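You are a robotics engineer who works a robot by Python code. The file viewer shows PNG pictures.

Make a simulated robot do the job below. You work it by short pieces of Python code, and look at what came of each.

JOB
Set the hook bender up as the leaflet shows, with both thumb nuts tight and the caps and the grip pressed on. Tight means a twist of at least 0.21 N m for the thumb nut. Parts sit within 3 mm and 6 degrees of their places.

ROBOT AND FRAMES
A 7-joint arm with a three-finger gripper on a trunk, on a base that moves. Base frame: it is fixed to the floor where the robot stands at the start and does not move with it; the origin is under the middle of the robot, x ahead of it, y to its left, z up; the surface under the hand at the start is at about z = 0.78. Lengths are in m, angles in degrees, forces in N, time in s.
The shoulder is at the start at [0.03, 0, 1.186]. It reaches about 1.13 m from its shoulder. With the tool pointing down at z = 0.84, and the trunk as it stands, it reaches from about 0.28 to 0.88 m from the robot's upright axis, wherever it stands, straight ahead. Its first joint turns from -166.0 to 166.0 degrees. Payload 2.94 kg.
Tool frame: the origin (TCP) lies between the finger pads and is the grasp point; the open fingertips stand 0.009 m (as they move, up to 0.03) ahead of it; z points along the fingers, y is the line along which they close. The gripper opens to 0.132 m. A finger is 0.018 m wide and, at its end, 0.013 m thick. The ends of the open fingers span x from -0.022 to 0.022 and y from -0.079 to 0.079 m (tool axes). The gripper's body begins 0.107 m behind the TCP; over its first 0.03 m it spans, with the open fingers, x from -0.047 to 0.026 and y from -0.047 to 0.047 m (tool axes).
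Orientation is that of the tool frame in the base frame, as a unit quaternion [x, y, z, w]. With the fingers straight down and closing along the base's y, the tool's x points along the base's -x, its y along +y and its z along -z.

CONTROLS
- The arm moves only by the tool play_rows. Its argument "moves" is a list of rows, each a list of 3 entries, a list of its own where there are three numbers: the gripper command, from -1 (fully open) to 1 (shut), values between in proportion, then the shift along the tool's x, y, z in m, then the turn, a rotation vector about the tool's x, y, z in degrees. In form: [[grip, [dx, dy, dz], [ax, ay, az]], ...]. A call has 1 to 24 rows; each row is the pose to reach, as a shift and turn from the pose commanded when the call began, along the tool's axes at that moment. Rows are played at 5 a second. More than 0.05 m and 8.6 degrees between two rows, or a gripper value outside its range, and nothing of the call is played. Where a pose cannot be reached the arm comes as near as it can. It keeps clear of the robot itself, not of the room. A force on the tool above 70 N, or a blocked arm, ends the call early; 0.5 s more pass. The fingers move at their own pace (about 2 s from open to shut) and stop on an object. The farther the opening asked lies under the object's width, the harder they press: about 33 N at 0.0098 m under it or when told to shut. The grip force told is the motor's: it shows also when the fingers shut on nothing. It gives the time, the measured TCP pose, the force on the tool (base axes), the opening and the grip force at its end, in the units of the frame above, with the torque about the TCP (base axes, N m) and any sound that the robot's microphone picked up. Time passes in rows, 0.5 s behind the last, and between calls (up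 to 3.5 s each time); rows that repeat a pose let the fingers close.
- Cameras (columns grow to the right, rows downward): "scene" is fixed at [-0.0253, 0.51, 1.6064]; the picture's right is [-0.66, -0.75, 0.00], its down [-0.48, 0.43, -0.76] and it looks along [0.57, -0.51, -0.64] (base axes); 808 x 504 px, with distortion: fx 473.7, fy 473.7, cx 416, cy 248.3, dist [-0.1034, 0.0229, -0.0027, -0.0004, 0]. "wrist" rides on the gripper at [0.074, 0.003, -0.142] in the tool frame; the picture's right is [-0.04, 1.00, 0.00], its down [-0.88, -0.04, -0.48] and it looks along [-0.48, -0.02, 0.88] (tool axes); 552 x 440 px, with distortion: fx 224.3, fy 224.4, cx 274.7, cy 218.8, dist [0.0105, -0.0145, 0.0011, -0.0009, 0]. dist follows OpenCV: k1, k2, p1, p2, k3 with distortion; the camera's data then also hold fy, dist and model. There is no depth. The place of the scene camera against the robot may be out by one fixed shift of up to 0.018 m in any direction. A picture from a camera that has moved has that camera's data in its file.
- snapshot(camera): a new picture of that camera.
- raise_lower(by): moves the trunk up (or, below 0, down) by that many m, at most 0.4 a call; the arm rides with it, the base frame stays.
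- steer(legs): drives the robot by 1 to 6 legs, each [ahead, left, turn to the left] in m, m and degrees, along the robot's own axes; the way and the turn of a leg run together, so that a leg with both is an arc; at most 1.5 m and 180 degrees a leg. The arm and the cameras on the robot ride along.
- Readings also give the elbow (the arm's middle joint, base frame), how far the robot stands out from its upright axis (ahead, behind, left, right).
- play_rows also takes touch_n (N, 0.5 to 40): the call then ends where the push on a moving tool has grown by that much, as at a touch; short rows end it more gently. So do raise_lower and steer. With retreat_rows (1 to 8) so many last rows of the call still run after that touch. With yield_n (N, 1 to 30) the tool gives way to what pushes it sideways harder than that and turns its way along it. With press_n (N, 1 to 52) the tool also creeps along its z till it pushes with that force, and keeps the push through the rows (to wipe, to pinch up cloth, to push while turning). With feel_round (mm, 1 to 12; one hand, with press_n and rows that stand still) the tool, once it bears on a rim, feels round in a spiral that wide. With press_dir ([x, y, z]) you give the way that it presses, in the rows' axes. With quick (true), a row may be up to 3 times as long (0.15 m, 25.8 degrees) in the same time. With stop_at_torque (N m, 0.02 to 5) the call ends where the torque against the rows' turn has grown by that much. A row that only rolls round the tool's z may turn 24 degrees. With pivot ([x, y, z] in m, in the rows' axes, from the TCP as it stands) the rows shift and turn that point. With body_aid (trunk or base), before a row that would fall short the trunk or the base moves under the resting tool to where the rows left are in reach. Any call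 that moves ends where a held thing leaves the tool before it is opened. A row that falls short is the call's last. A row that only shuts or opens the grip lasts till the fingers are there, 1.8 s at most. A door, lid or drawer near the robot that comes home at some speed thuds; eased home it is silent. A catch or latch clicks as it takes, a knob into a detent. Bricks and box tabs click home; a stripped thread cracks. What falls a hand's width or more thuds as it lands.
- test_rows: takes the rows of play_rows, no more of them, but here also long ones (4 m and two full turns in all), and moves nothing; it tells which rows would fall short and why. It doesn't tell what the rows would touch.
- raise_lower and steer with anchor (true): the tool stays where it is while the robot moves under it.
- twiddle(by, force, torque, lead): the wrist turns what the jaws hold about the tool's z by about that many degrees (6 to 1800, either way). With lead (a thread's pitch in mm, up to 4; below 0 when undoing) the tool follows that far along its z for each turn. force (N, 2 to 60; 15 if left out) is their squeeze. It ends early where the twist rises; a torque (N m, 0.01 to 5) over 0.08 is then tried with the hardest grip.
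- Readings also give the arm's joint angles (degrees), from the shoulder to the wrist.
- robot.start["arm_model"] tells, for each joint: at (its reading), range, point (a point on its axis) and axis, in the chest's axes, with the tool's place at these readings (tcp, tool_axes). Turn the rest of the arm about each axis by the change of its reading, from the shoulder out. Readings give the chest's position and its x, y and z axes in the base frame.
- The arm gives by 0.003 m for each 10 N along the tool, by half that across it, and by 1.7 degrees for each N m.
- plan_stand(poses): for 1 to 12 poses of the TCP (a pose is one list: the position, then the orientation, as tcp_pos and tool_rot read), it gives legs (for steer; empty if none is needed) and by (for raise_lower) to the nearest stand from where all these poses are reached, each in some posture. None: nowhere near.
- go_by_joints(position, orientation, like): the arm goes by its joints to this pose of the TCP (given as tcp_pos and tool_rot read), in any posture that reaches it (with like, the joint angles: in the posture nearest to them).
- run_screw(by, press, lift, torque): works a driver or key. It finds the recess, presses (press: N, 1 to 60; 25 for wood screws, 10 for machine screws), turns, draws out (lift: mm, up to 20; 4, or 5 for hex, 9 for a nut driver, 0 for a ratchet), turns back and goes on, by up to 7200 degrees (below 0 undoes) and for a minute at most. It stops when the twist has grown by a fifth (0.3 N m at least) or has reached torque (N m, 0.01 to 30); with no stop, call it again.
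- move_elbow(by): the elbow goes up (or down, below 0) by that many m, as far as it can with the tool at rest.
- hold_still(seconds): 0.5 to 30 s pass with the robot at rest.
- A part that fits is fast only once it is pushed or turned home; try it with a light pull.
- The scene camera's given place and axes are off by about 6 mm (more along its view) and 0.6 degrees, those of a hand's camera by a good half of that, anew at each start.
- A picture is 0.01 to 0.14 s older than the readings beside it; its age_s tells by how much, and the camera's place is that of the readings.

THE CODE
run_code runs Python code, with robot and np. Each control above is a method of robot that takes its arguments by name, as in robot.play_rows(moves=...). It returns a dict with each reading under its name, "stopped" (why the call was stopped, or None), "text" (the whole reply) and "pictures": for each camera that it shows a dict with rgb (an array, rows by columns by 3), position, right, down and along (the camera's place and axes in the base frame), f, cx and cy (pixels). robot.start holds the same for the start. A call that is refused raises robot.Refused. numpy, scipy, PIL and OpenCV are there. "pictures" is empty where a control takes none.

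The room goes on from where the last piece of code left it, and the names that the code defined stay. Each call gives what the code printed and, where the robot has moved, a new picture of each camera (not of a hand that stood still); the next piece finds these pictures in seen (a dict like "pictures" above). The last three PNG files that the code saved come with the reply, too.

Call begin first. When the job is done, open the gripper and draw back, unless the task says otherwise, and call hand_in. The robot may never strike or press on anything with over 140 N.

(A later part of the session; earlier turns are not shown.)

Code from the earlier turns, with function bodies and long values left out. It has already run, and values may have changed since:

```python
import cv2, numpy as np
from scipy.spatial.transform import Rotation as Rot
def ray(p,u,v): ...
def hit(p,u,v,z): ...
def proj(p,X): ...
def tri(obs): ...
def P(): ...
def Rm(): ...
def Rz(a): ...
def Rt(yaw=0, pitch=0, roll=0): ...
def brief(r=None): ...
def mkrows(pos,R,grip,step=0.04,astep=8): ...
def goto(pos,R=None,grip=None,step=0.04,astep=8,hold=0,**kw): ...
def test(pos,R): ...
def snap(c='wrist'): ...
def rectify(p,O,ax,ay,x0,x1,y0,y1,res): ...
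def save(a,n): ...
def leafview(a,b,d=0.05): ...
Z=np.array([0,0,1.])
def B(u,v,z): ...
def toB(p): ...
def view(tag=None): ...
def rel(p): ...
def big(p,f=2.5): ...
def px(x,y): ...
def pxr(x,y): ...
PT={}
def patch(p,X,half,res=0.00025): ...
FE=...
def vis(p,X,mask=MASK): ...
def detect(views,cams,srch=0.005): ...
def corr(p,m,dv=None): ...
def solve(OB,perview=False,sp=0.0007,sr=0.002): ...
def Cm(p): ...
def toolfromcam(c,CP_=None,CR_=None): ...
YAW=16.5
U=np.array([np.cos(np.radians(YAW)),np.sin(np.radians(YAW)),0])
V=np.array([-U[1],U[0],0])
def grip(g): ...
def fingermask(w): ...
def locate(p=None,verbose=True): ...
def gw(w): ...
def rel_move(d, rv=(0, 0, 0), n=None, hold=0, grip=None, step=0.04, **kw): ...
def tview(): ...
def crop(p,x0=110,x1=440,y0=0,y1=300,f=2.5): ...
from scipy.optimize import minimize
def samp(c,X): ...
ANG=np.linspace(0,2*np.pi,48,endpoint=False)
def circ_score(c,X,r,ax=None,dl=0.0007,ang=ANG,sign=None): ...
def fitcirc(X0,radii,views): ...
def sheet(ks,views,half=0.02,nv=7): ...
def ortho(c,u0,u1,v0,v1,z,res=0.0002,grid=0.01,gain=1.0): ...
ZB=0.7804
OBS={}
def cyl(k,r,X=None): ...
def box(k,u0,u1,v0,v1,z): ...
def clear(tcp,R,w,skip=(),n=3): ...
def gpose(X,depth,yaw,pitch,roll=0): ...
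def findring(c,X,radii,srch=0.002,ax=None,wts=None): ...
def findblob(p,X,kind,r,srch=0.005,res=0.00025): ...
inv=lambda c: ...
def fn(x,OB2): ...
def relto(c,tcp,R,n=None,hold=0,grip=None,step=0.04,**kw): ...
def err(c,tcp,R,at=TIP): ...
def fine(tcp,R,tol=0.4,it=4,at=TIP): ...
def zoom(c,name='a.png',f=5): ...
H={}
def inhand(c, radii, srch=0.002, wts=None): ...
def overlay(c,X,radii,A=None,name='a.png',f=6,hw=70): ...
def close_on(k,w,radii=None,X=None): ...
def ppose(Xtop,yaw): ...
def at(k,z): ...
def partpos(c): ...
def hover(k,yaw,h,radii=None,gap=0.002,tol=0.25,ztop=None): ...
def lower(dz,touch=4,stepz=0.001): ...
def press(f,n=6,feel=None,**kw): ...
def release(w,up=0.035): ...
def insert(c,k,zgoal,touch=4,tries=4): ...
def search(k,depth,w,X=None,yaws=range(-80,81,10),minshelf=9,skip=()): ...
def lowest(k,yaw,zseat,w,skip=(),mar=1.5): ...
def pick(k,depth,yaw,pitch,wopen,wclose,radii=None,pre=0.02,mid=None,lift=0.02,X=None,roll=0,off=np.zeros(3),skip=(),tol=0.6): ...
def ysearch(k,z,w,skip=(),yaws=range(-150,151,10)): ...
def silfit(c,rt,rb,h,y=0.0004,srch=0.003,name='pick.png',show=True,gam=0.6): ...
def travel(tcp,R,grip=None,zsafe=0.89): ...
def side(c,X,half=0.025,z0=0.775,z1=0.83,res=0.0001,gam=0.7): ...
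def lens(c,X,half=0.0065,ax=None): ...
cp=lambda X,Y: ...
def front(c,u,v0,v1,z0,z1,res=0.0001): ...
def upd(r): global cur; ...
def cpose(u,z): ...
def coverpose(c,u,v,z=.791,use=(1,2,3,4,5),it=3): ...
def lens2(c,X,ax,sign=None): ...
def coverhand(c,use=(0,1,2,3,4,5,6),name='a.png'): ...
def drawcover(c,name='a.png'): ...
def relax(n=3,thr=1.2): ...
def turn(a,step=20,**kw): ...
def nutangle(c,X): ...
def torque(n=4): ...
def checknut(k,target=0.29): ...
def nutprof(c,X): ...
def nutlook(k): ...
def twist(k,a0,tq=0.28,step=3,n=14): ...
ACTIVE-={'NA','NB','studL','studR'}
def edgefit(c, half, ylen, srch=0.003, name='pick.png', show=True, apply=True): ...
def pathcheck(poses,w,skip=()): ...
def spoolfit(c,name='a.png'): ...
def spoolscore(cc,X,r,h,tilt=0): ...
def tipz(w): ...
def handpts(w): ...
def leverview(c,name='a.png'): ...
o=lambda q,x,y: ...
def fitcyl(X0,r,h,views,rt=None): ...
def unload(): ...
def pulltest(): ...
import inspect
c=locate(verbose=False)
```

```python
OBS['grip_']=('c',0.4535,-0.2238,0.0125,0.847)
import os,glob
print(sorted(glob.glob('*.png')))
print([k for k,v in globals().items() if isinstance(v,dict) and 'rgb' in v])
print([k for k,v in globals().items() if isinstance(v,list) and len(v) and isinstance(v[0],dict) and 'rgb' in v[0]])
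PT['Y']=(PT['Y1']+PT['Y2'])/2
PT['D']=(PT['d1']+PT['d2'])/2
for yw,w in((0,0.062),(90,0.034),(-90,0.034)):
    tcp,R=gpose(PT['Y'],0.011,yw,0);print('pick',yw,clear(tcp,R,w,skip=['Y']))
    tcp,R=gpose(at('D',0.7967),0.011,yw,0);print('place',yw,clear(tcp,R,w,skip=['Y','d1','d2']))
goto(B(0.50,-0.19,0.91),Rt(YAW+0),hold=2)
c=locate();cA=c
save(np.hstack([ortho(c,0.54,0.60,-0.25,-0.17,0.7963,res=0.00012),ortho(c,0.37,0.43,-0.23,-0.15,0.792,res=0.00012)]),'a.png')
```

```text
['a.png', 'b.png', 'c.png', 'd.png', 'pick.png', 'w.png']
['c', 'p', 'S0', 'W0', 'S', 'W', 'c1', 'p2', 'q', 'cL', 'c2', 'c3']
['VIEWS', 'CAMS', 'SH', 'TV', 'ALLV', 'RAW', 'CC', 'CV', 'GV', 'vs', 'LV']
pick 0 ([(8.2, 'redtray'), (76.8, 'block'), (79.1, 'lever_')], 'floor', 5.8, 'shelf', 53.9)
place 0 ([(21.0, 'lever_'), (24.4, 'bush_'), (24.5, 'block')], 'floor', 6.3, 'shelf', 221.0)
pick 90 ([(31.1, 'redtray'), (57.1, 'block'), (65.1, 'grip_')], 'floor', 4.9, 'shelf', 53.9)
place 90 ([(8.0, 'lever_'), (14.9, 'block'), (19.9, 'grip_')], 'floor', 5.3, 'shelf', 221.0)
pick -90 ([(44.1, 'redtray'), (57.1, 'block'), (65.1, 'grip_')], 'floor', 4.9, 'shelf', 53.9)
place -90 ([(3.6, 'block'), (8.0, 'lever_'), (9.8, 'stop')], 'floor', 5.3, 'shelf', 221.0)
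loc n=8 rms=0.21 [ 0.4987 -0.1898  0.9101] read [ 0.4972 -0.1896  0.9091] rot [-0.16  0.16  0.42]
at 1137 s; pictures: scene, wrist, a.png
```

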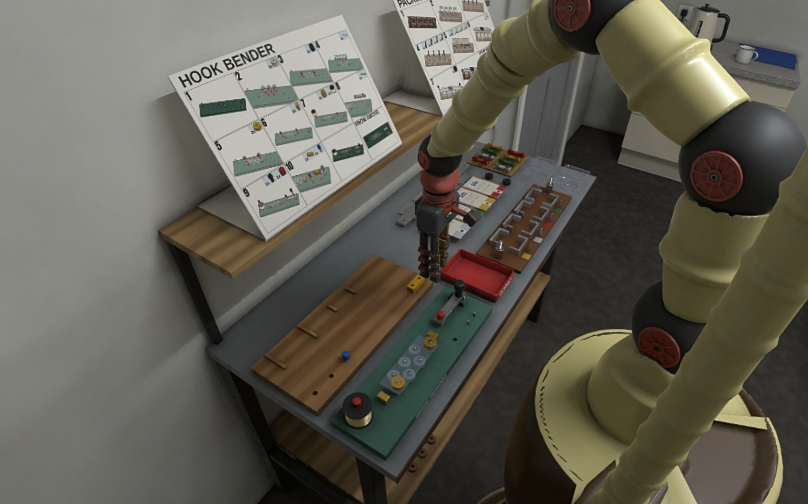

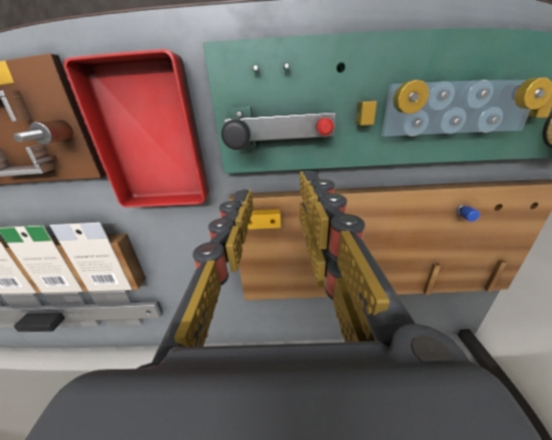

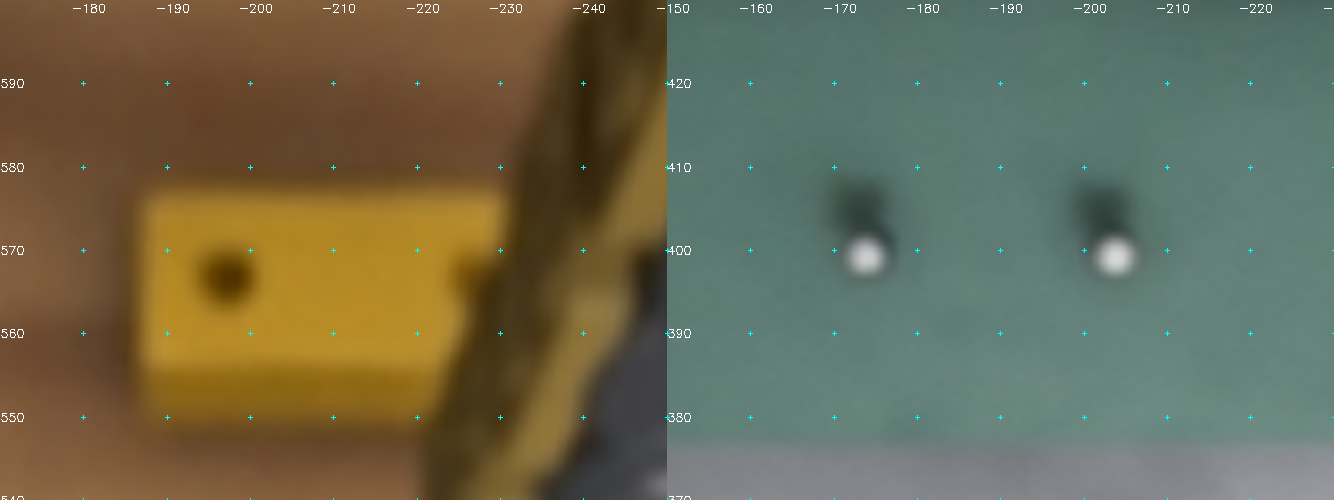

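```python
def simcam(tcp,R,c0=None):
    c0=c0 or cA;q=dict(c0);D=R@c0['R'].T
    q['position']=tcp+D@(c0['position']-c0['t'])
    for k in('right','down','along'): q[k]=D@c0[k]
    return q
for yw,w in((0,0.05),(90,0.02),(-90,0.02)):
    tcp,R=gpose(at('D',0.81),0.011,yw,0);q=simcam(tcp,R);M=fingermask(w)
    print(yw,[k for k in ['hole','r1','r2','r3','r4','r5','stop','piv','lp'] if vis(q,PT[k],M)])
    tcp,R=gpose(at('Y',0.7963),0.011,yw,0);q=simcam(tcp,R);M=fingermask(w)
    print('  pick',yw,[k for k in ['hole','r1','r2','r3','r4','r5','d1','d2','Y1','Y2'] if vis(q,PT[k],M)])
```

```text
0 ['r1', 'r2', 'r3', 'r4', 'r5']
  pick 0 ['Y1', 'Y2']
90 ['hole', 'r4', 'stop', 'lp']
  pick 90 ['hole', 'd1', 'd2', 'Y1', 'Y2']
-90 ['hole', 'piv']
  pick -90 ['d1', 'd2', 'Y1', 'Y2']
at 1137 s; pictures: none, as the robot has not moved
```

```python
c=pick('Y',0.011,90,0,0.038,0.008,lift=0.012)
ACTIVE.discard('Y1');ACTIVE.discard('Y2')
print(ACTIVE)
```

```text
Y ([(31.1, 'redtray'), (55.1, 'block'), (63.1, 'grip_')], 'floor', 4.9, 'shelf', 53.9)
  n 4 err mm [ 0.93 -0.42  0.55] deg [-0.1  -0.11 -0.19]
  n 4 err mm [-0.72 -0.41 -0.3 ] deg [-0.12 -0.05 -0.19]
  n 4 err mm [ 0.29  0.68 -0.8 ] deg [0.12 0.38 0.27]
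  n 4 err mm [-0.23 -0.55  0.06] deg [ 0.18 -0.31 -0.22]
  at grasp (array([-0.0849, -0.8486,  0.7171]), array([ 0.2223, -0.1757,  0.2938]))
t 1148.3 p [0.6036, -0.044, 0.8155] F [0.7, -0.8, -0.9] T [-0.02, -0.01, -0.01] w 0.0201 gf 33.0 stop None
loc n=3 rms=0.20 [ 0.5662 -0.2117  0.8147] read [ 0.5662 -0.2136  0.8155] rot [ -0.01  -0.12 -90.39]
  expected mm [ 0.19  0.21 18.48]
t 1149.7 p [0.6021, -0.0416, 0.8268] F [0.1, -0.4, -0.7] T [-0.02, -0.04, 0.02] w 0.0201 gf 32.9 stop None
{'hole', 'r2', 'r1', 'r5', 'r4', 'r3', 'd1', 'd2'}
at 1150 s; pictures: scene, wrist, pick.png
```

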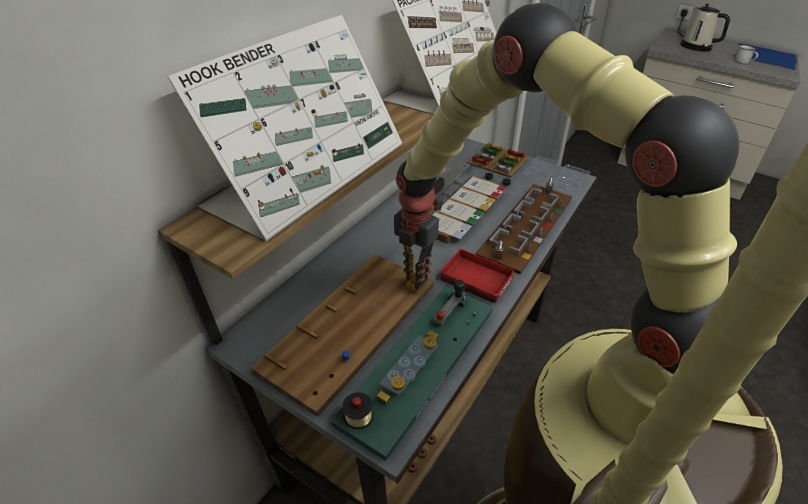

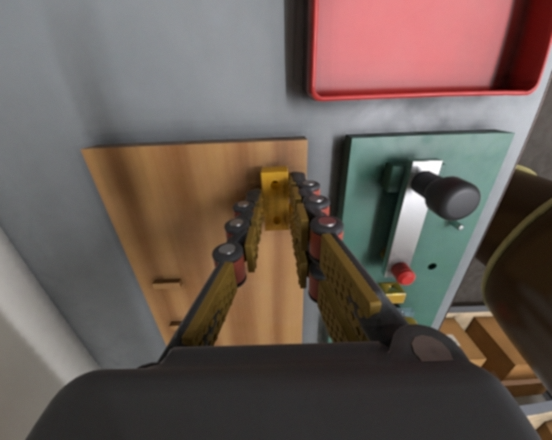

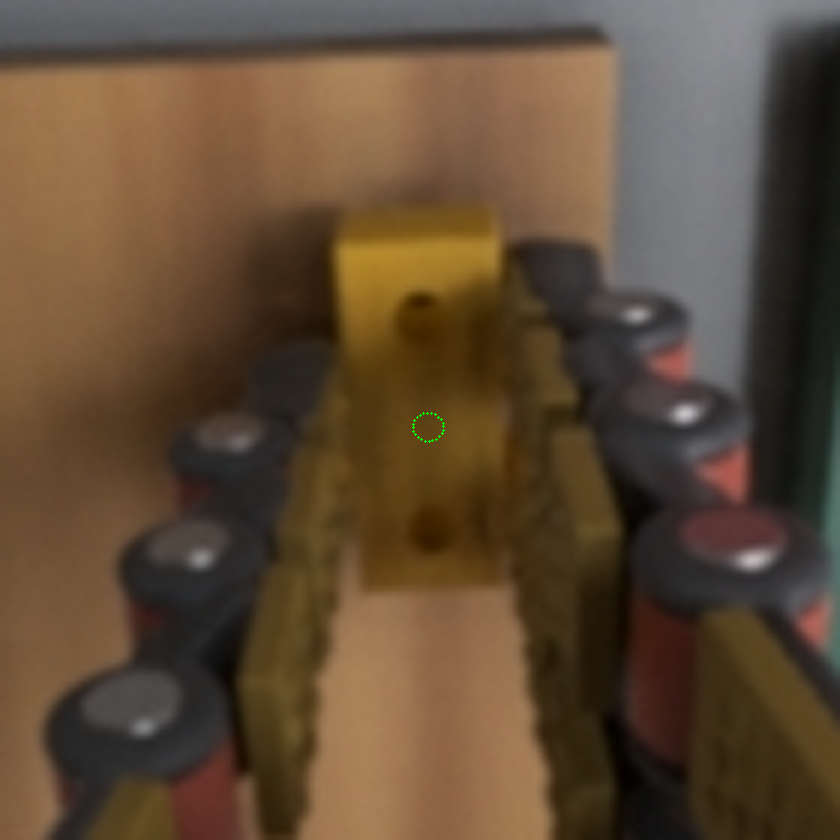

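```python
def holes(c,show=True):
    A=c['R']@H['R'];X=c['t']+c['R']@H['p'];out=[]
    for s in(1,-1):
        Q0=X+s*0.015*A[:,1]
        f=lambda x:-circ_score(c,Q0+(x[0]*A[:,0]+x[1]*A[:,1])*1e-3,0.0034,(A[:,0],A[:,1]),sign=-1)
        g=np.arange(-2,2.1,.5);x0=np.array(min(((i,j) for i in g for j in g),key=f))
        r=minimize(f,x0,method='Nelder-Mead',options=dict(initial_simplex=np.vstack([x0,x0+np.eye(2)*.3])));out.append(r.x);print('  hole',s,'du,dv mm',np.round(r.x,2),round(-r.fun,1))
    return np.array(out)
holes(c);edgefit(c,0.025,0.010,apply=False)
print(H)
ACTIVE.add('stop')
```

```text
hole 1 du,dv mm [0.22 0.5 ] 4.0
  hole -1 du,dv mm [ 0.52 -0.01] 4.7
  edges far 0.4 (31) near -0.1 (45) in hand [ 0.19  0.21 18.48]
{'p': array([0.0002, 0.0002, 0.0185]), 'R': array([[ 0.0068, -0.9999, -0.0014],
       [-1.    , -0.0068, -0.0012],
       [ 0.0013,  0.0014, -1.    ]])}
at 1150 s; pictures: pick.png
```

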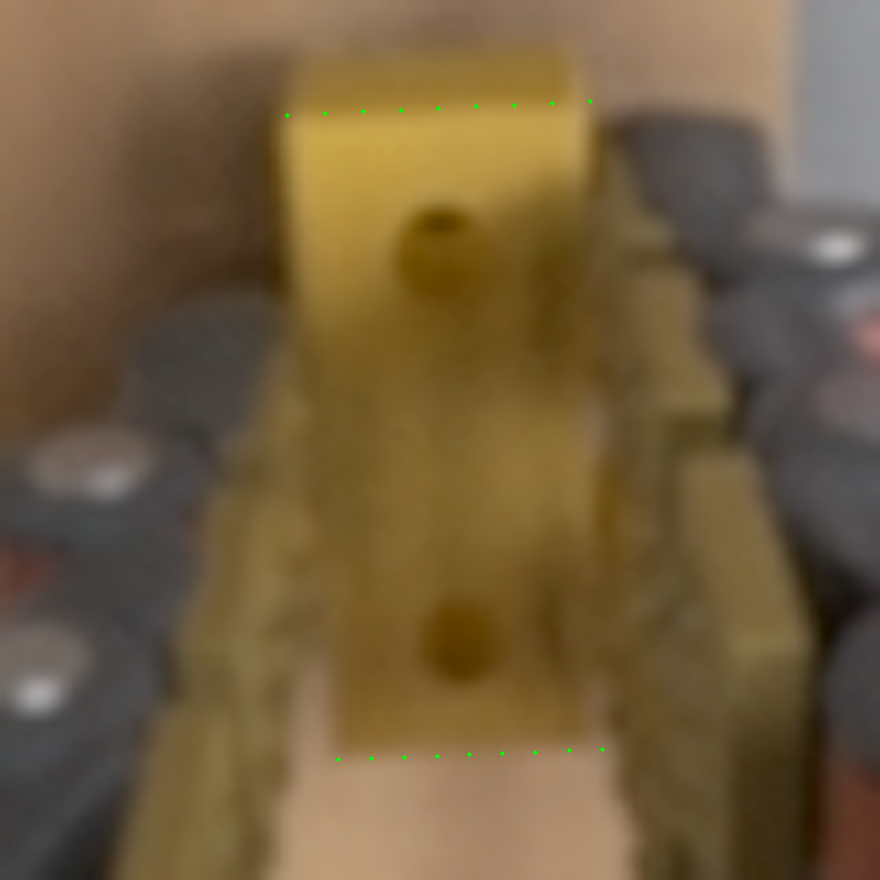

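```python
H['R']=Rot.from_matrix(np.array([[0,-1,-.0014],[-1,0,-.0012],[.0013,.0014,-1.]])).as_matrix();H['p'][1]=-0.00012
dd=toB(PT['d1'])-toB(PT['d2']);print('pin line deg',np.degrees(np.arctan2(-dd[0],dd[1])))
tcp,R=ppose(at('D',0.792+0.016+0.03),0)
travel(tcp,R,zsafe=0.905);brief()
c=locate();print(partpos(c))
for k in ['d1','d2','hole','stop','r4']:
    X,sc=findblob(c,PT[k],*FE[k],0.003);print(k,vis(c,PT[k],fingermask(.02)),None if X is None else np.round((toB(X)-toB(PT[k]))*1e3,2),sc)
zoom(c)
```

```text
pin line deg 0.10034872959044265
t 1153.3 p [0.4354, -0.0684, 0.8567] F [0.3, 0.8, 0.1] T [-0.02, 0.01, -0.01] w 0.0201 gf 32.9 stop None
loc n=2 rms=0.19 [ 0.3991 -0.1891  0.858 ] read [ 0.398  -0.1892  0.8567] rot [ -0.32  -0.13 -89.9 ]
[ 0.3992 -0.1892  0.8395]
d1 True None 0
d2 True [1.26 0.81 0.  ] 0.18177845
hole True [0.28 0.04 0.  ] 0.98719895
stop True [-0.85 -0.29  0.  ] 0.74560124
r4 True [-0.48  1.32  0.  ] 0.5317312
at 1153 s; pictures: scene, wrist, a.png
```

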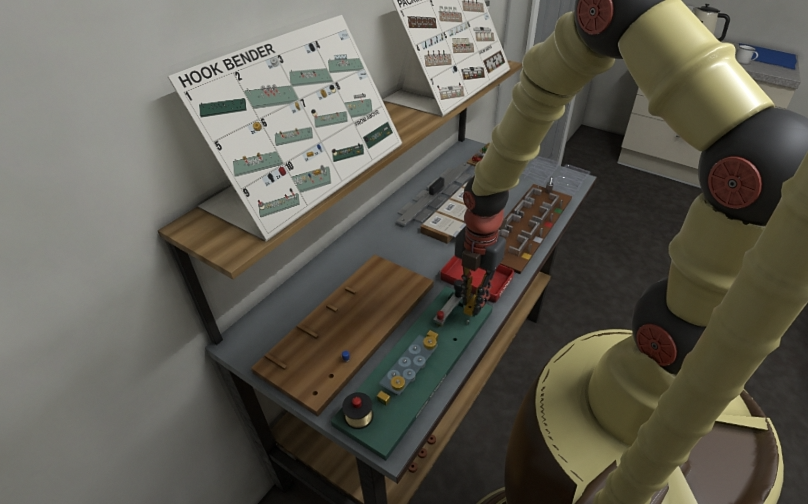

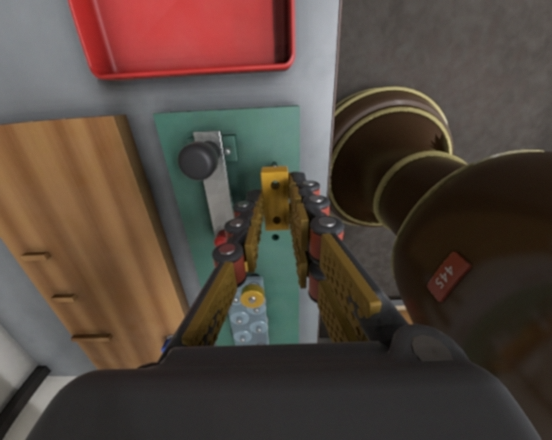

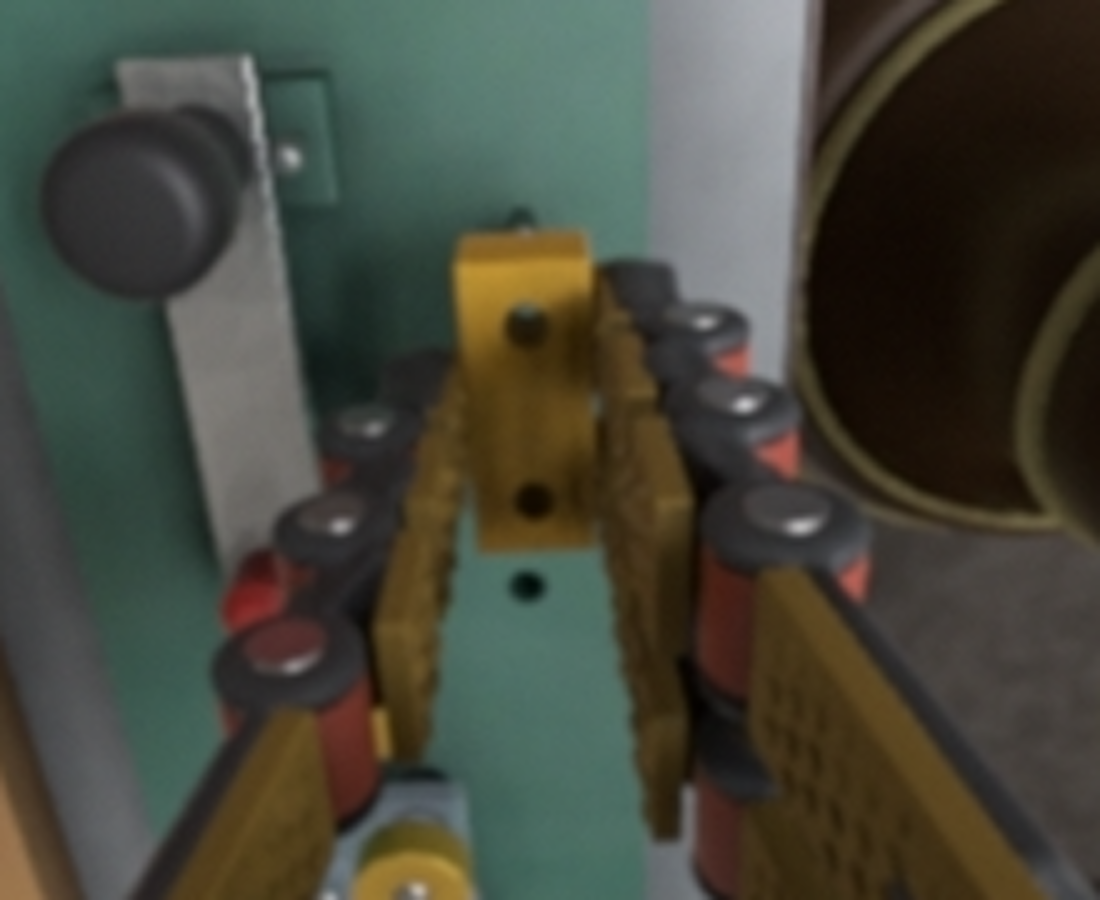

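```python
ACTIVE.discard('stop')
rel_move(0.042*V,n=3,hold=3)
c=locate()
def bedge(c,vs=(-0.24,-0.22,-0.20)):
    out=[]
    for v in vs:
        us=np.arange(0.368,0.380,0.00005);vv=np.linspace(v-.008,v+.008,17)
        I=np.array([samp(c,u*U+vv[:,None]*V+ZB*Z).mean(0) for u in us]);g=I[:,0]-0.5*I[:,1]
        mid=(g[:25].mean()+g[-25:].mean())/2;i=np.argmin(abs(g-mid));out.append(us[i])
    return np.round(out,4)
def eedge(c):
    vs=np.arange(-0.262,-0.246,0.00005);uu=np.linspace(0.385,0.415,21)
    I=np.array([samp(c,uu[:,None]*U+v*V+ZB*Z).mean(0) for v in vs]);g=I[:,0]-0.8*I[:,1]
    mid=(g[:25].mean()+g[-25:].mean())/2;return round(vs[np.argmin(abs(g-mid))],4)
for k in ['d1','d2','stop']:
    X,sc=findblob(c,PT[k],*FE[k],0.003);print(k,None if X is None else np.round((toB(X)-toB(PT[k]))*1e3,2),sc)
print(bedge(c),eedge(c))
save(ortho(c,0.36,0.48,-0.27,-0.15,ZB,res=0.00015),'a.png')
```

```text
loc n=3 rms=0.13 [ 0.3985 -0.1473  0.8581] read [ 0.3974 -0.1478  0.8578] rot [ -0.07  -0.34 -89.94]
d1 [0.18 0.04 0.  ] 0.9216851
d2 [-0.08 -0.04  0.  ] 0.9276858
stop [-0.94 -0.14  0.  ] 0.6866306
[0.3745 0.3745 0.3744] -0.2542
at 1155 s; pictures: scene, wrist, a.png
```

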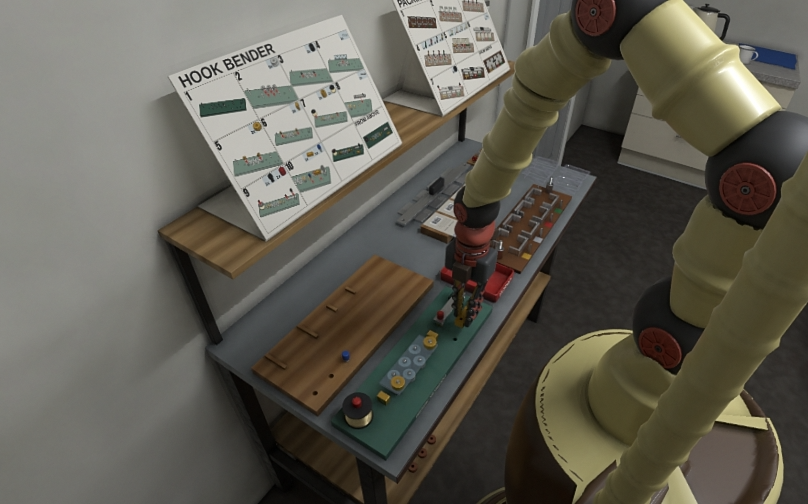

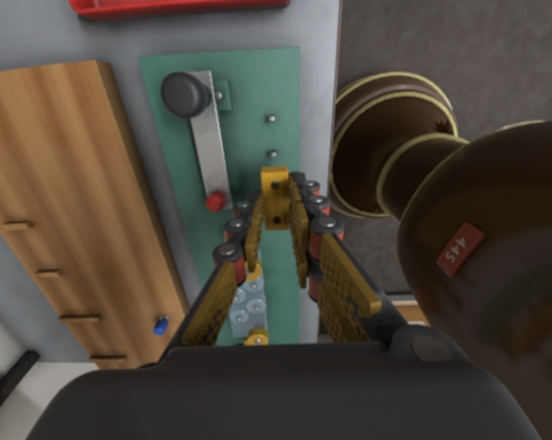

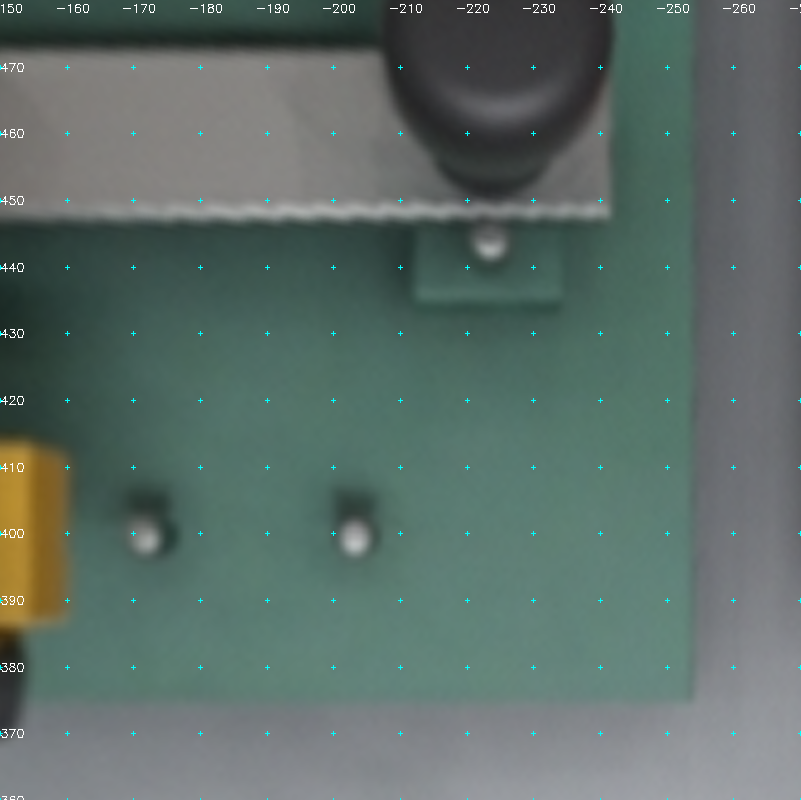

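```python
_findblob0=findblob
def bedge1(c,v):
    us=np.arange(0.368,0.380,0.00005);vv=np.linspace(v-.008,v+.008,17)
    I=np.array([samp(c,u*U+vv[:,None]*V+ZB*Z).mean(0) for u in us]);g=I[:,0]-0.5*I[:,1]
    mid=(g[:25].mean()+g[-25:].mean())/2;return us[np.argmin(abs(g-mid))]
def findblob(p,X,kind,r,srch=0.005,res=0.00025):
    if kind=='corner':
        return B(bedge1(p,-0.24),eedge(p),ZB),1
    return _findblob0(p,X,kind,r,srch,res)
PT['corner']=B(bedge1(c,-0.24),eedge(c),ZB);FE['corner']=('corner',0);ACTIVE.add('corner')
ACTIVE.discard('d1');ACTIVE.discard('d2')
rel_move(-0.042*V,n=3,hold=2);c=locate()
tcp,R=ppose(at('D',0.792+0.016+0.0025),0.1)
relto(c,tcp,R,n=6,hold=3,touch_n=4);brief()
c=fine(tcp,R,tol=0.25,it=5,at=H['p'][2]+0.016)
print(partpos(c),bedge(c),eedge(c))
for k in ['hole','stop']:
    X,sc=findblob(c,PT[k],*FE[k],0.003);print(k,None if X is None else np.round((toB(X)-toB(PT[k]))*1e3,2),sc)
holes(c);zoom(c)
```

```text
loc n=3 rms=0.15 [ 0.3993 -0.1883  0.8577] read [ 0.3988 -0.1877  0.8568] rot [ -0.12  -0.37 -89.95]
t 1157.9 p [0.4357, -0.0692, 0.8283] F [0.0, -0.1, -0.2] T [0.01, 0.01, 0.0] w 0.0201 gf 32.6 stop None
  n 2 err mm [-0.35 -1.4  -0.79] deg [ 0.23 -0.03 -0.11]
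  n 2 err mm [ 0.19  0.02 -0.97] deg [-0.28  0.38  0.44]
  n 2 err mm [0.27 0.19 0.57] deg [-0.24 -0.22 -0.1 ]
  n 2 err mm [-0.04  0.06  0.12] deg [ 0.1   0.09 -0.15]
[ 0.399  -0.189   0.8106] [0.3744 0.3744 0.3733] -0.2542
hole [-0.02 -0.09  0.  ] 0.98839724
stop [-1.11  0.37  0.  ] 0.75091624
  hole 1 du,dv mm [0.02 0.23] 5.0
  hole -1 du,dv mm [-0.01  0.17] 6.0
at 1161 s; pictures: scene, wrist, a.png
```

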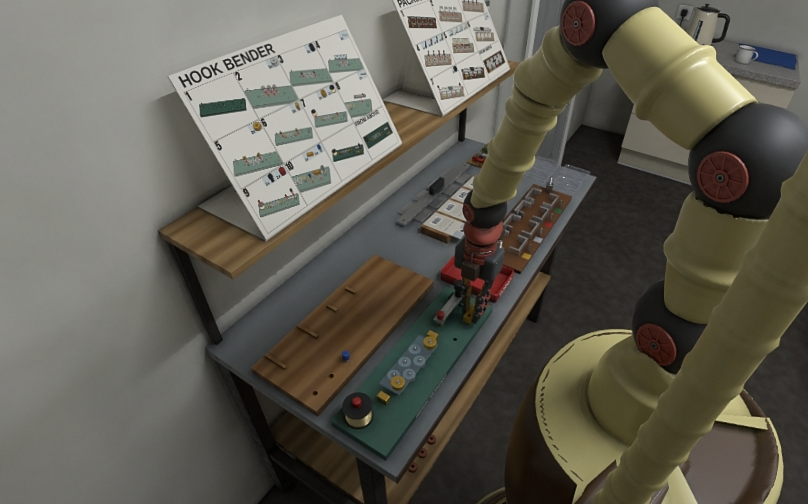

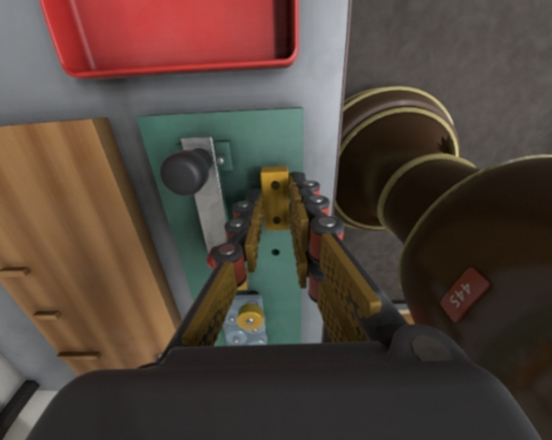

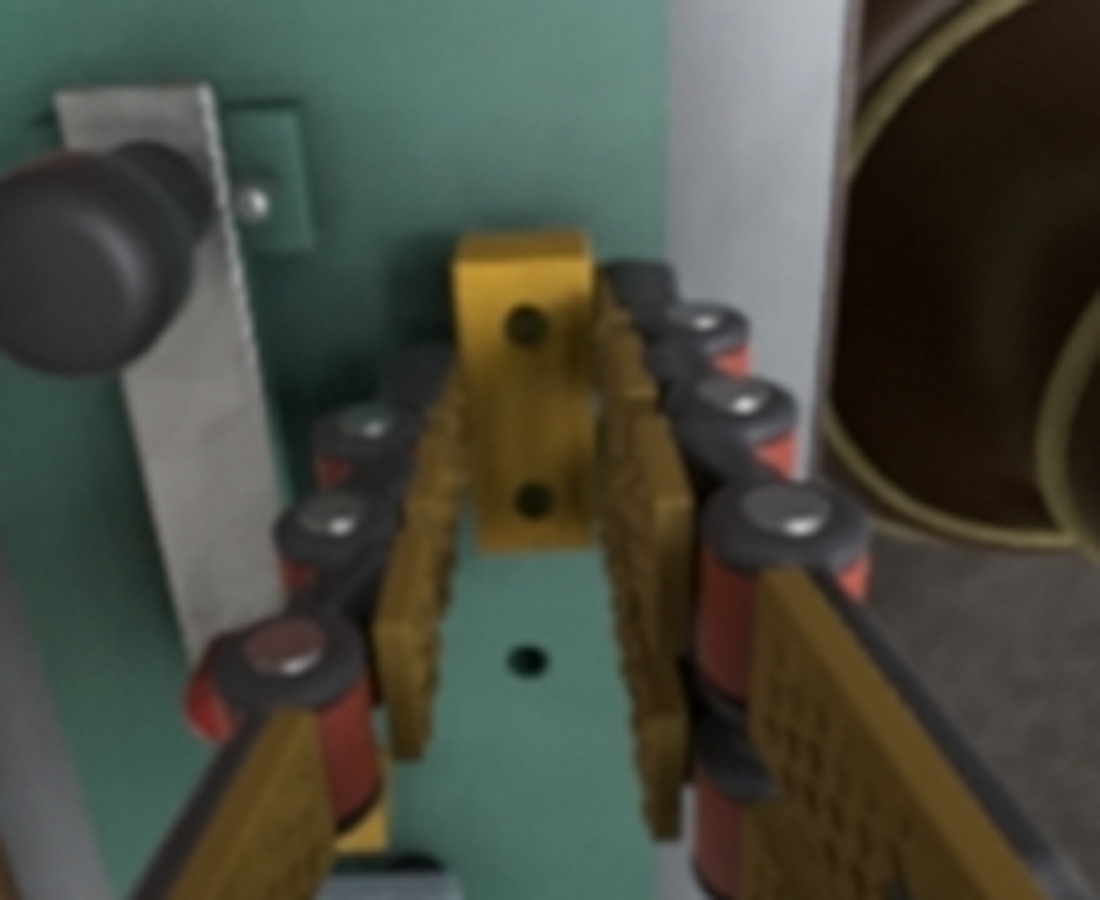

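```python
c=insert(c,'D',0.7968,tries=2)
holes(c);zoom(c)
```

```text
t 1163.5 p [0.4355, -0.0678, 0.8195] F [1.8, -0.2, -1.1] T [0.01, -0.03, -0.01] w 0.0194 gf 32.9 stop stopped in row 12: the force on the tool changed by as much as was asked; the commanded pose now lies on the row's line, as far along as the tool got
  part top [ 0.399  -0.1894  0.8014] n 2
t 1166.0 p [0.4347, -0.0678, 0.8153] F [-0.3, 0.1, 1.5] T [-0.03, -0.05, -0.03] w 0.0201 gf 32.6 stop stopped in row 6: the force on the tool changed by as much as was asked; the commanded pose now lies on the row's line, as far along as the tool got
  part top [ 0.3991 -0.189   0.7969] n 2
  hole 1 du,dv mm [0.01 0.24] 4.9
  hole -1 du,dv mm [-0.06  0.16] 5.4
at 1166 s; pictures: scene, wrist, a.png
```

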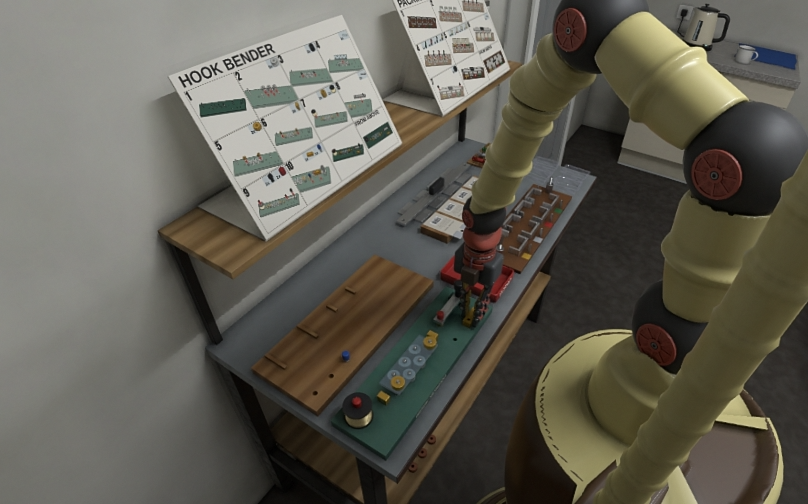

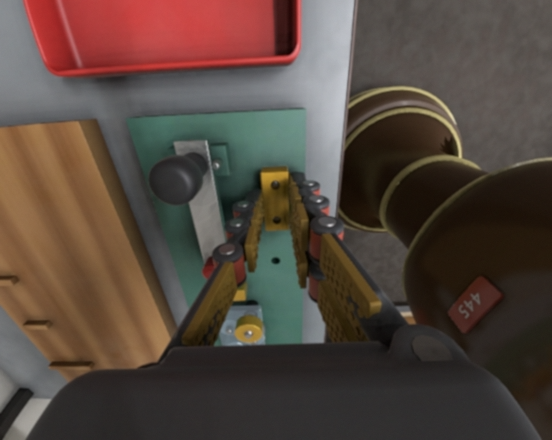

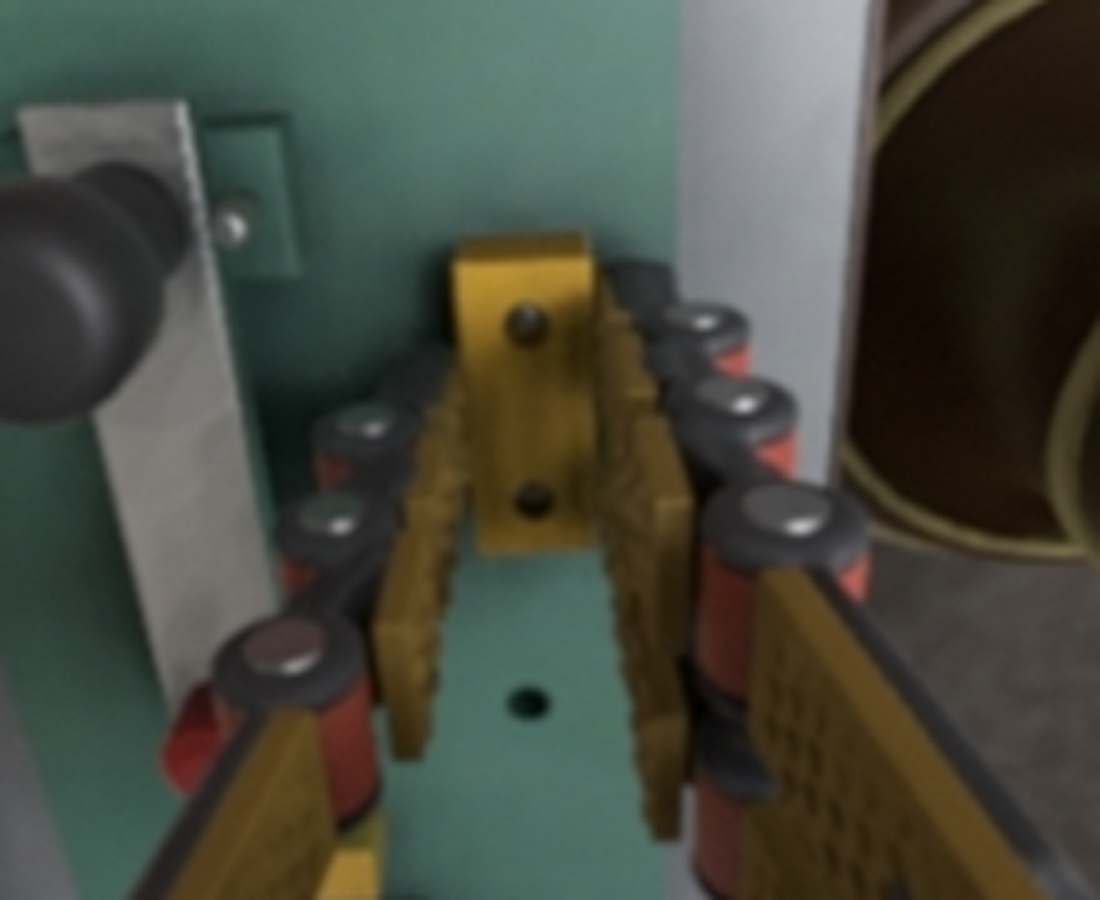

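```python
c=press(7)
unload()
release(0.030,up=0.03)
c=locate();zoom(c)
rel_move(0.055*Z,n=3,hold=1);brief()
OBS['Y_']=('b',0.399,-0.189,(0.010,0.025),0.7967)
search('blue',0.012,0.032,yaws=range(-90,91,15))
for yw in range(-90,91,15):
    tcp,R=gpose(at('hole',0.803),0.012,yw,0);q=simcam(tcp+0.02*Z,R)
    print(yw,clear(tcp,R,0.028,skip=['blue']),[k for k in ['corner','r1','r2','r3','r4','r5','stop','d1','d2'] if vis(q,PT[k],fingermask(.016))])
```

```text
t 1167.4 p [0.4348, -0.0678, 0.8152] F [-1.1, 0.7, 6.2] T [-0.04, -0.07, -0.03] w 0.0201 gf 32.8 stop None
  part top [ 0.3992 -0.1891  0.7969] n 2 tilt [0. 0. 0.]
  F [-1.04 -0.2   6.88] z 0.8152
  F [-0.22  0.49  1.27] z 0.8153
t 1172.4 p [0.436, -0.0685, 0.8446] F [-0.4, 0.0, -0.6] T [-0.03, 0.02, 0.03] w 0.0306 gf 0.1 stop None
loc n=2 rms=0.04 [ 0.3984 -0.1891  0.8444] read [ 0.3986 -0.1895  0.8446] rot [ -0.1   -0.16 -89.96]
t 1173.6 p [0.4362, -0.0688, 0.8979] F [-0.2, -0.1, 0.0] T [0.03, 0.0, -0.01] w 0.0306 gf 0.1 stop None
blue (-15, np.float64(0.0), ([(79.0, 'spool_'), (83.2, 'cover_')], 'floor', 10.6, 'shelf', 51.3))
blue (-30, np.float64(0.0), ([(75.6, 'RC_'), (75.9, 'cover_')], 'floor', 10.6, 'shelf', 51.3))
blue (0, np.float64(0.0), ([(73.4, 'spool_'), (78.7, 'cover_')], 'floor', 10.6, 'shelf', 51.3))
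blue (15, np.float64(0.0), ([(71.1, 'cover_'), (71.3, 'spool_')], 'floor', 10.6, 'shelf', 51.3))
-90 ([(4.0, 'GA_'), (7.6, 'lever_'), (11.3, 'capA_')], 'floor', 10.6, 'shelf', 217.6) ['r4', 'r5', 'd1', 'd2']
-75 ([(3.1, 'lever_'), (5.6, 'GA_'), (8.4, 'capA_')], 'floor', 10.6, 'shelf', 217.6) ['r3', 'r4', 'r5']
-60 ([(4.6, 'lever_'), (7.0, 'GA_'), (11.0, 'cover_')], 'floor', 10.6, 'shelf', 217.6) ['r2', 'r3', 'r4', 'r5', 'stop']
-45 ([(6.1, 'GA_'), (11.4, 'lever_'), (13.0, 'cover_')], 'floor', 10.6, 'shelf', 217.6) ['corner', 'r1', 'r2', 'r3', 'r4', 'r5']
-30 ([(4.8, 'GA_'), (14.4, 'Y_'), (16.1, 'lever_')], 'floor', 10.6, 'shelf', 217.6) ['corner', 'r1', 'r2', 'r3', 'r4', 'r5', 'd1', 'd2']
-15 ([(2.8, 'GA_'), (13.5, 'Y_'), (17.0, 'cover_')], 'floor', 10.6, 'shelf', 217.6) ['corner', 'r1', 'r2', 'r3', 'r4', 'r5', 'stop', 'd1', 'd2']
0 ([(9.0, 'GA_'), (14.0, 'cover_'), (14.6, 'NB_')], 'floor', 10.6, 'shelf', 217.6) ['corner', 'r1', 'r2', 'r3', 'r4', 'stop', 'd1', 'd2']
15 ([(10.5, 'cover_'), (13.4, 'GA_'), (13.5, 'Y_')], 'floor', 10.6, 'shelf', 217.6) ['corner', 'r2', 'stop', 'd1', 'd2']
30 ([(14.5, 'Y_'), (15.8, 'lever_'), (16.3, 'cover_')], 'floor', 10.6, 'shelf', 217.6) ['corner', 'stop', 'd1', 'd2']
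45 ([(10.6, 'lever_'), (14.7, 'capA_'), (16.4, 'bush_')], 'floor', 10.6, 'shelf', 217.6) ['corner', 'stop', 'd1', 'd2']
60 ([(7.4, 'lever_'), (14.6, 'capA_'), (16.4, 'bush_')], 'floor', 10.6, 'shelf', 217.6) ['r3', 'r5', 'stop', 'd1', 'd2']
75 ([(8.2, 'lever_'), (14.8, 'capA_'), (16.5, 'bush_')], 'floor', 10.6, 'shelf', 217.6) ['r1', 'r2', 'r3', 'r4', 'stop', 'd1', 'd2']
90 ([(7.6, 'lever_'), (11.7, 'GA_'), (14.4, 'capA_')], 'floor', 10.6, 'shelf', 217.6) ['r2', 'stop', 'd1', 'd2']
at 1174 s; pictures: scene, wrist, a.png
```

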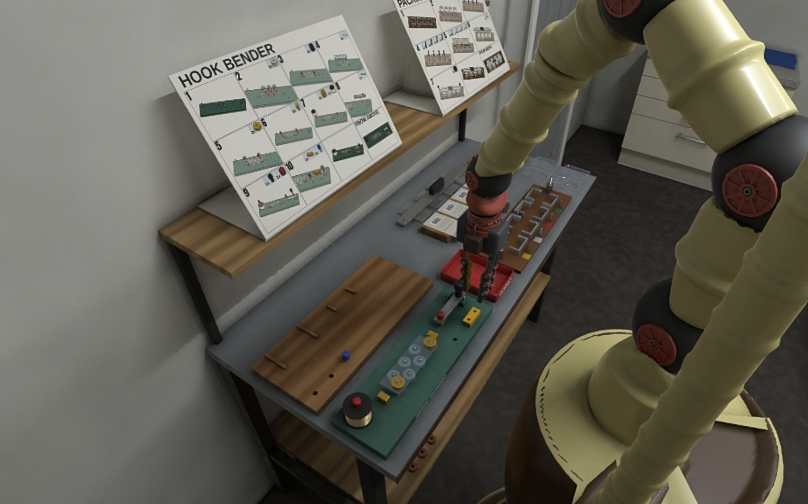

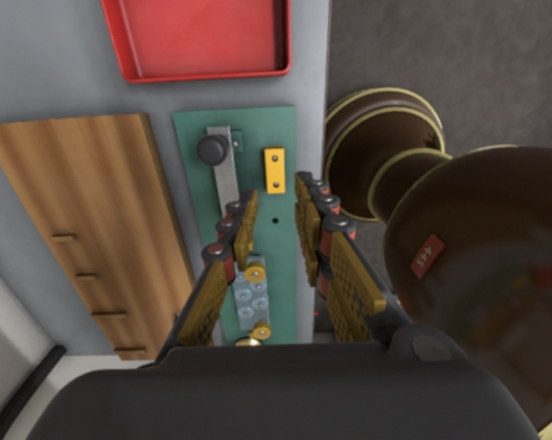

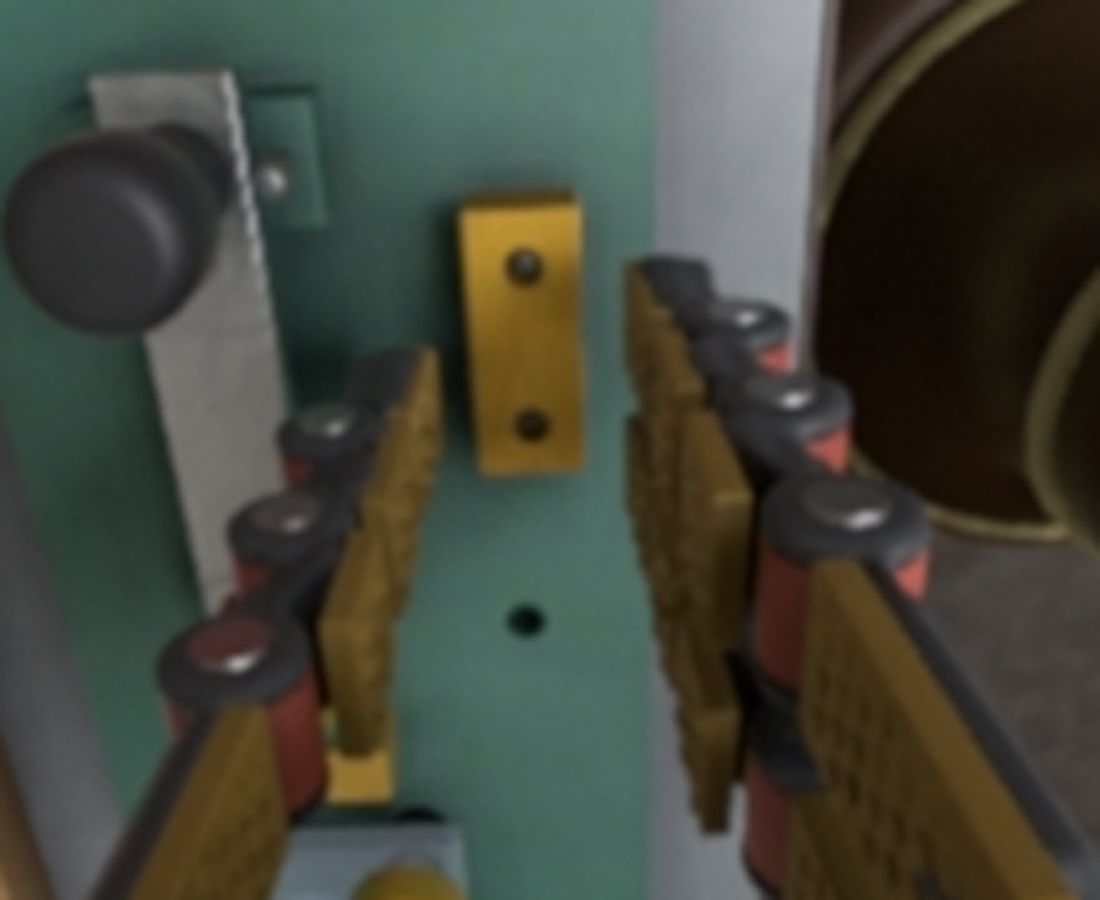

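```python
c=locate()
for k,d in(('Y1','d1'),('Y2','d2')):
    X,sc=findblob(c,at(d,0.7967),'dark',0.0033,0.003);print(k,toB(X),sc)
goto(B(0.47,-0.10,0.91),Rt(YAW+45),grip=gw(0.04),hold=1)
goto(B(0.5688,0.0556,0.87),Rt(YAW+0),hold=3)
c=locate();c1=c
goto(B(0.535,0.0556,0.845),Rt(YAW+0),hold=3)
c=locate();c2=c
save(np.hstack([side(c1,PT['blue'],z0=0.77,z1=0.82,res=0.00008),side(c2,PT['blue'],z0=0.77,z1=0.82,res=0.00008)]),'a.png')
```

```text
loc n=5 rms=0.24 [ 0.3987 -0.1894  0.899 ] read [ 0.3987 -0.1899  0.8979] rot [ -0.18  -0.09 -89.99]
Y1 [ 0.3991 -0.1735  0.7967] 0.9205643
Y2 [ 0.399  -0.2038  0.7967] 0.91612667
loc n=2 rms=0.15 [0.5684 0.0545 0.8705] read [0.5689 0.0544 0.8703] rot [ 0.17 -0.09 -0.31]
loc n=5 rms=0.26 [0.5357 0.0565 0.8449] read [0.5356 0.0571 0.8445] rot [-0.39 -0.17  0.27]
at 1179 s; pictures: scene, wrist, a.png
```

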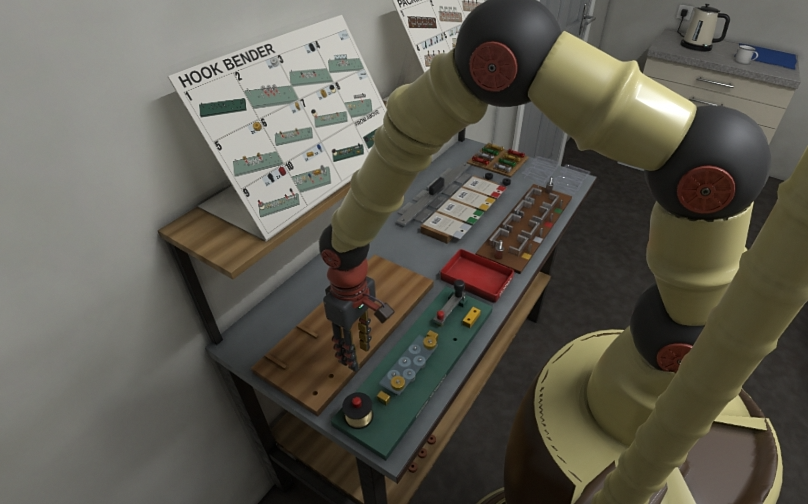

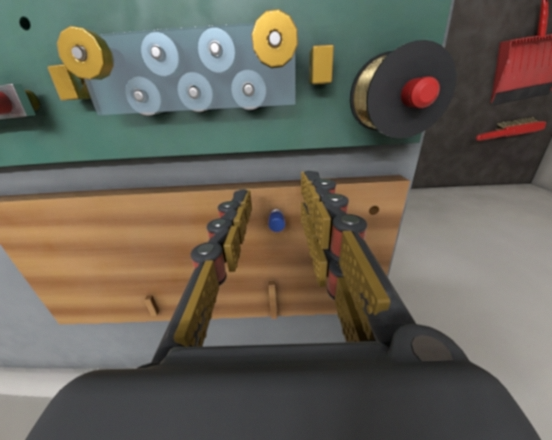

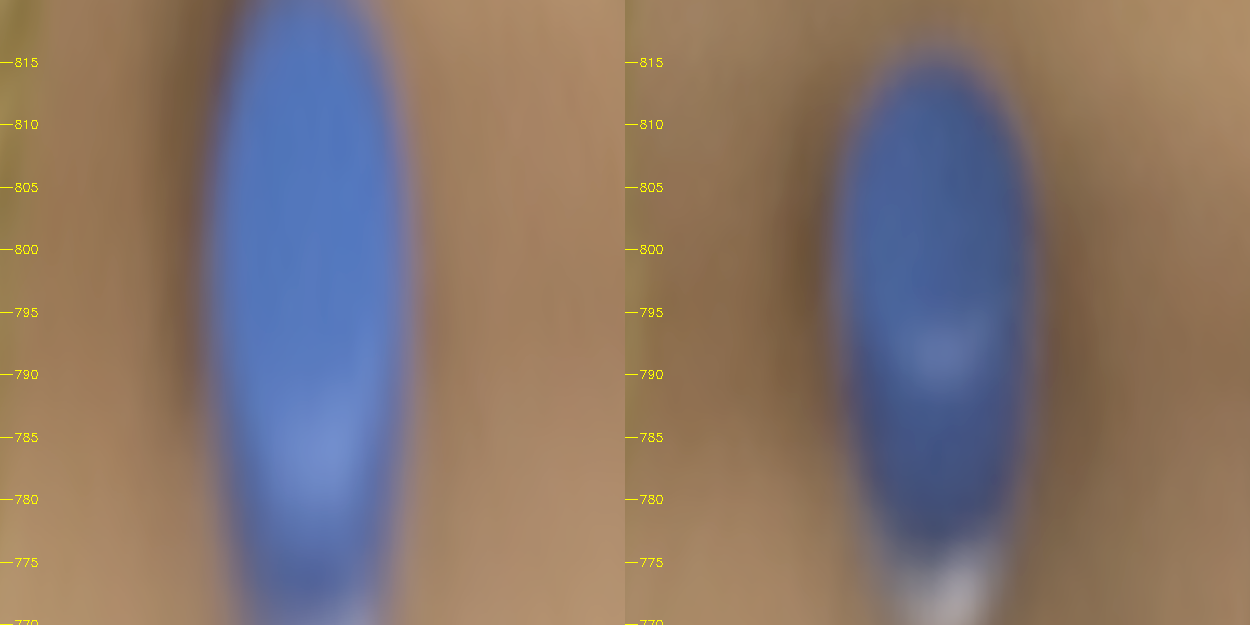

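```python
goto(B(0.545,-0.075,0.835),Rt(YAW+0),hold=3)
c=locate();c3=c
def crop(c,X,hw=22,f=16,gam=0.7):
    u,v=proj(c,X)[0];x0,y0=int(u)-hw,int(v)-hw
    im=cv2.resize(c['rgb'][y0:y0+2*hw,x0:x0+2*hw],None,fx=f,fy=f,interpolation=cv2.INTER_CUBIC);im=(255*(im/255.)**gam).astype(np.uint8)
    return im,(x0,y0,f)
ims=[]
for q in(c2,c3):
    im,(x0,y0,f)=crop(q,at('blue',0.793))
    for z,r,col in((0.802,0.008,(0,255,0)),(0.790,0.008,(255,255,0)),(0.780,0.005,(255,0,0))):
        for p_ in proj(q,at('blue',z)+r*(np.cos(ANG)[:,None]*U+np.sin(ANG)[:,None]*V)): cv2.circle(im,(int(round((p_[0]-x0+.5)*f-.5)),int(round((p_[1]-y0+.5)*f-.5))),1,col,-1)
    ims.append(im)
save(np.hstack(ims),'a.png')
```

```text
loc n=4 rms=0.18 [ 0.5456 -0.0742  0.833 ] read [ 0.5457 -0.0752  0.8321] rot [ 0.17 -0.    0.06]
at 1180 s; pictures: scene, wrist, a.png
```

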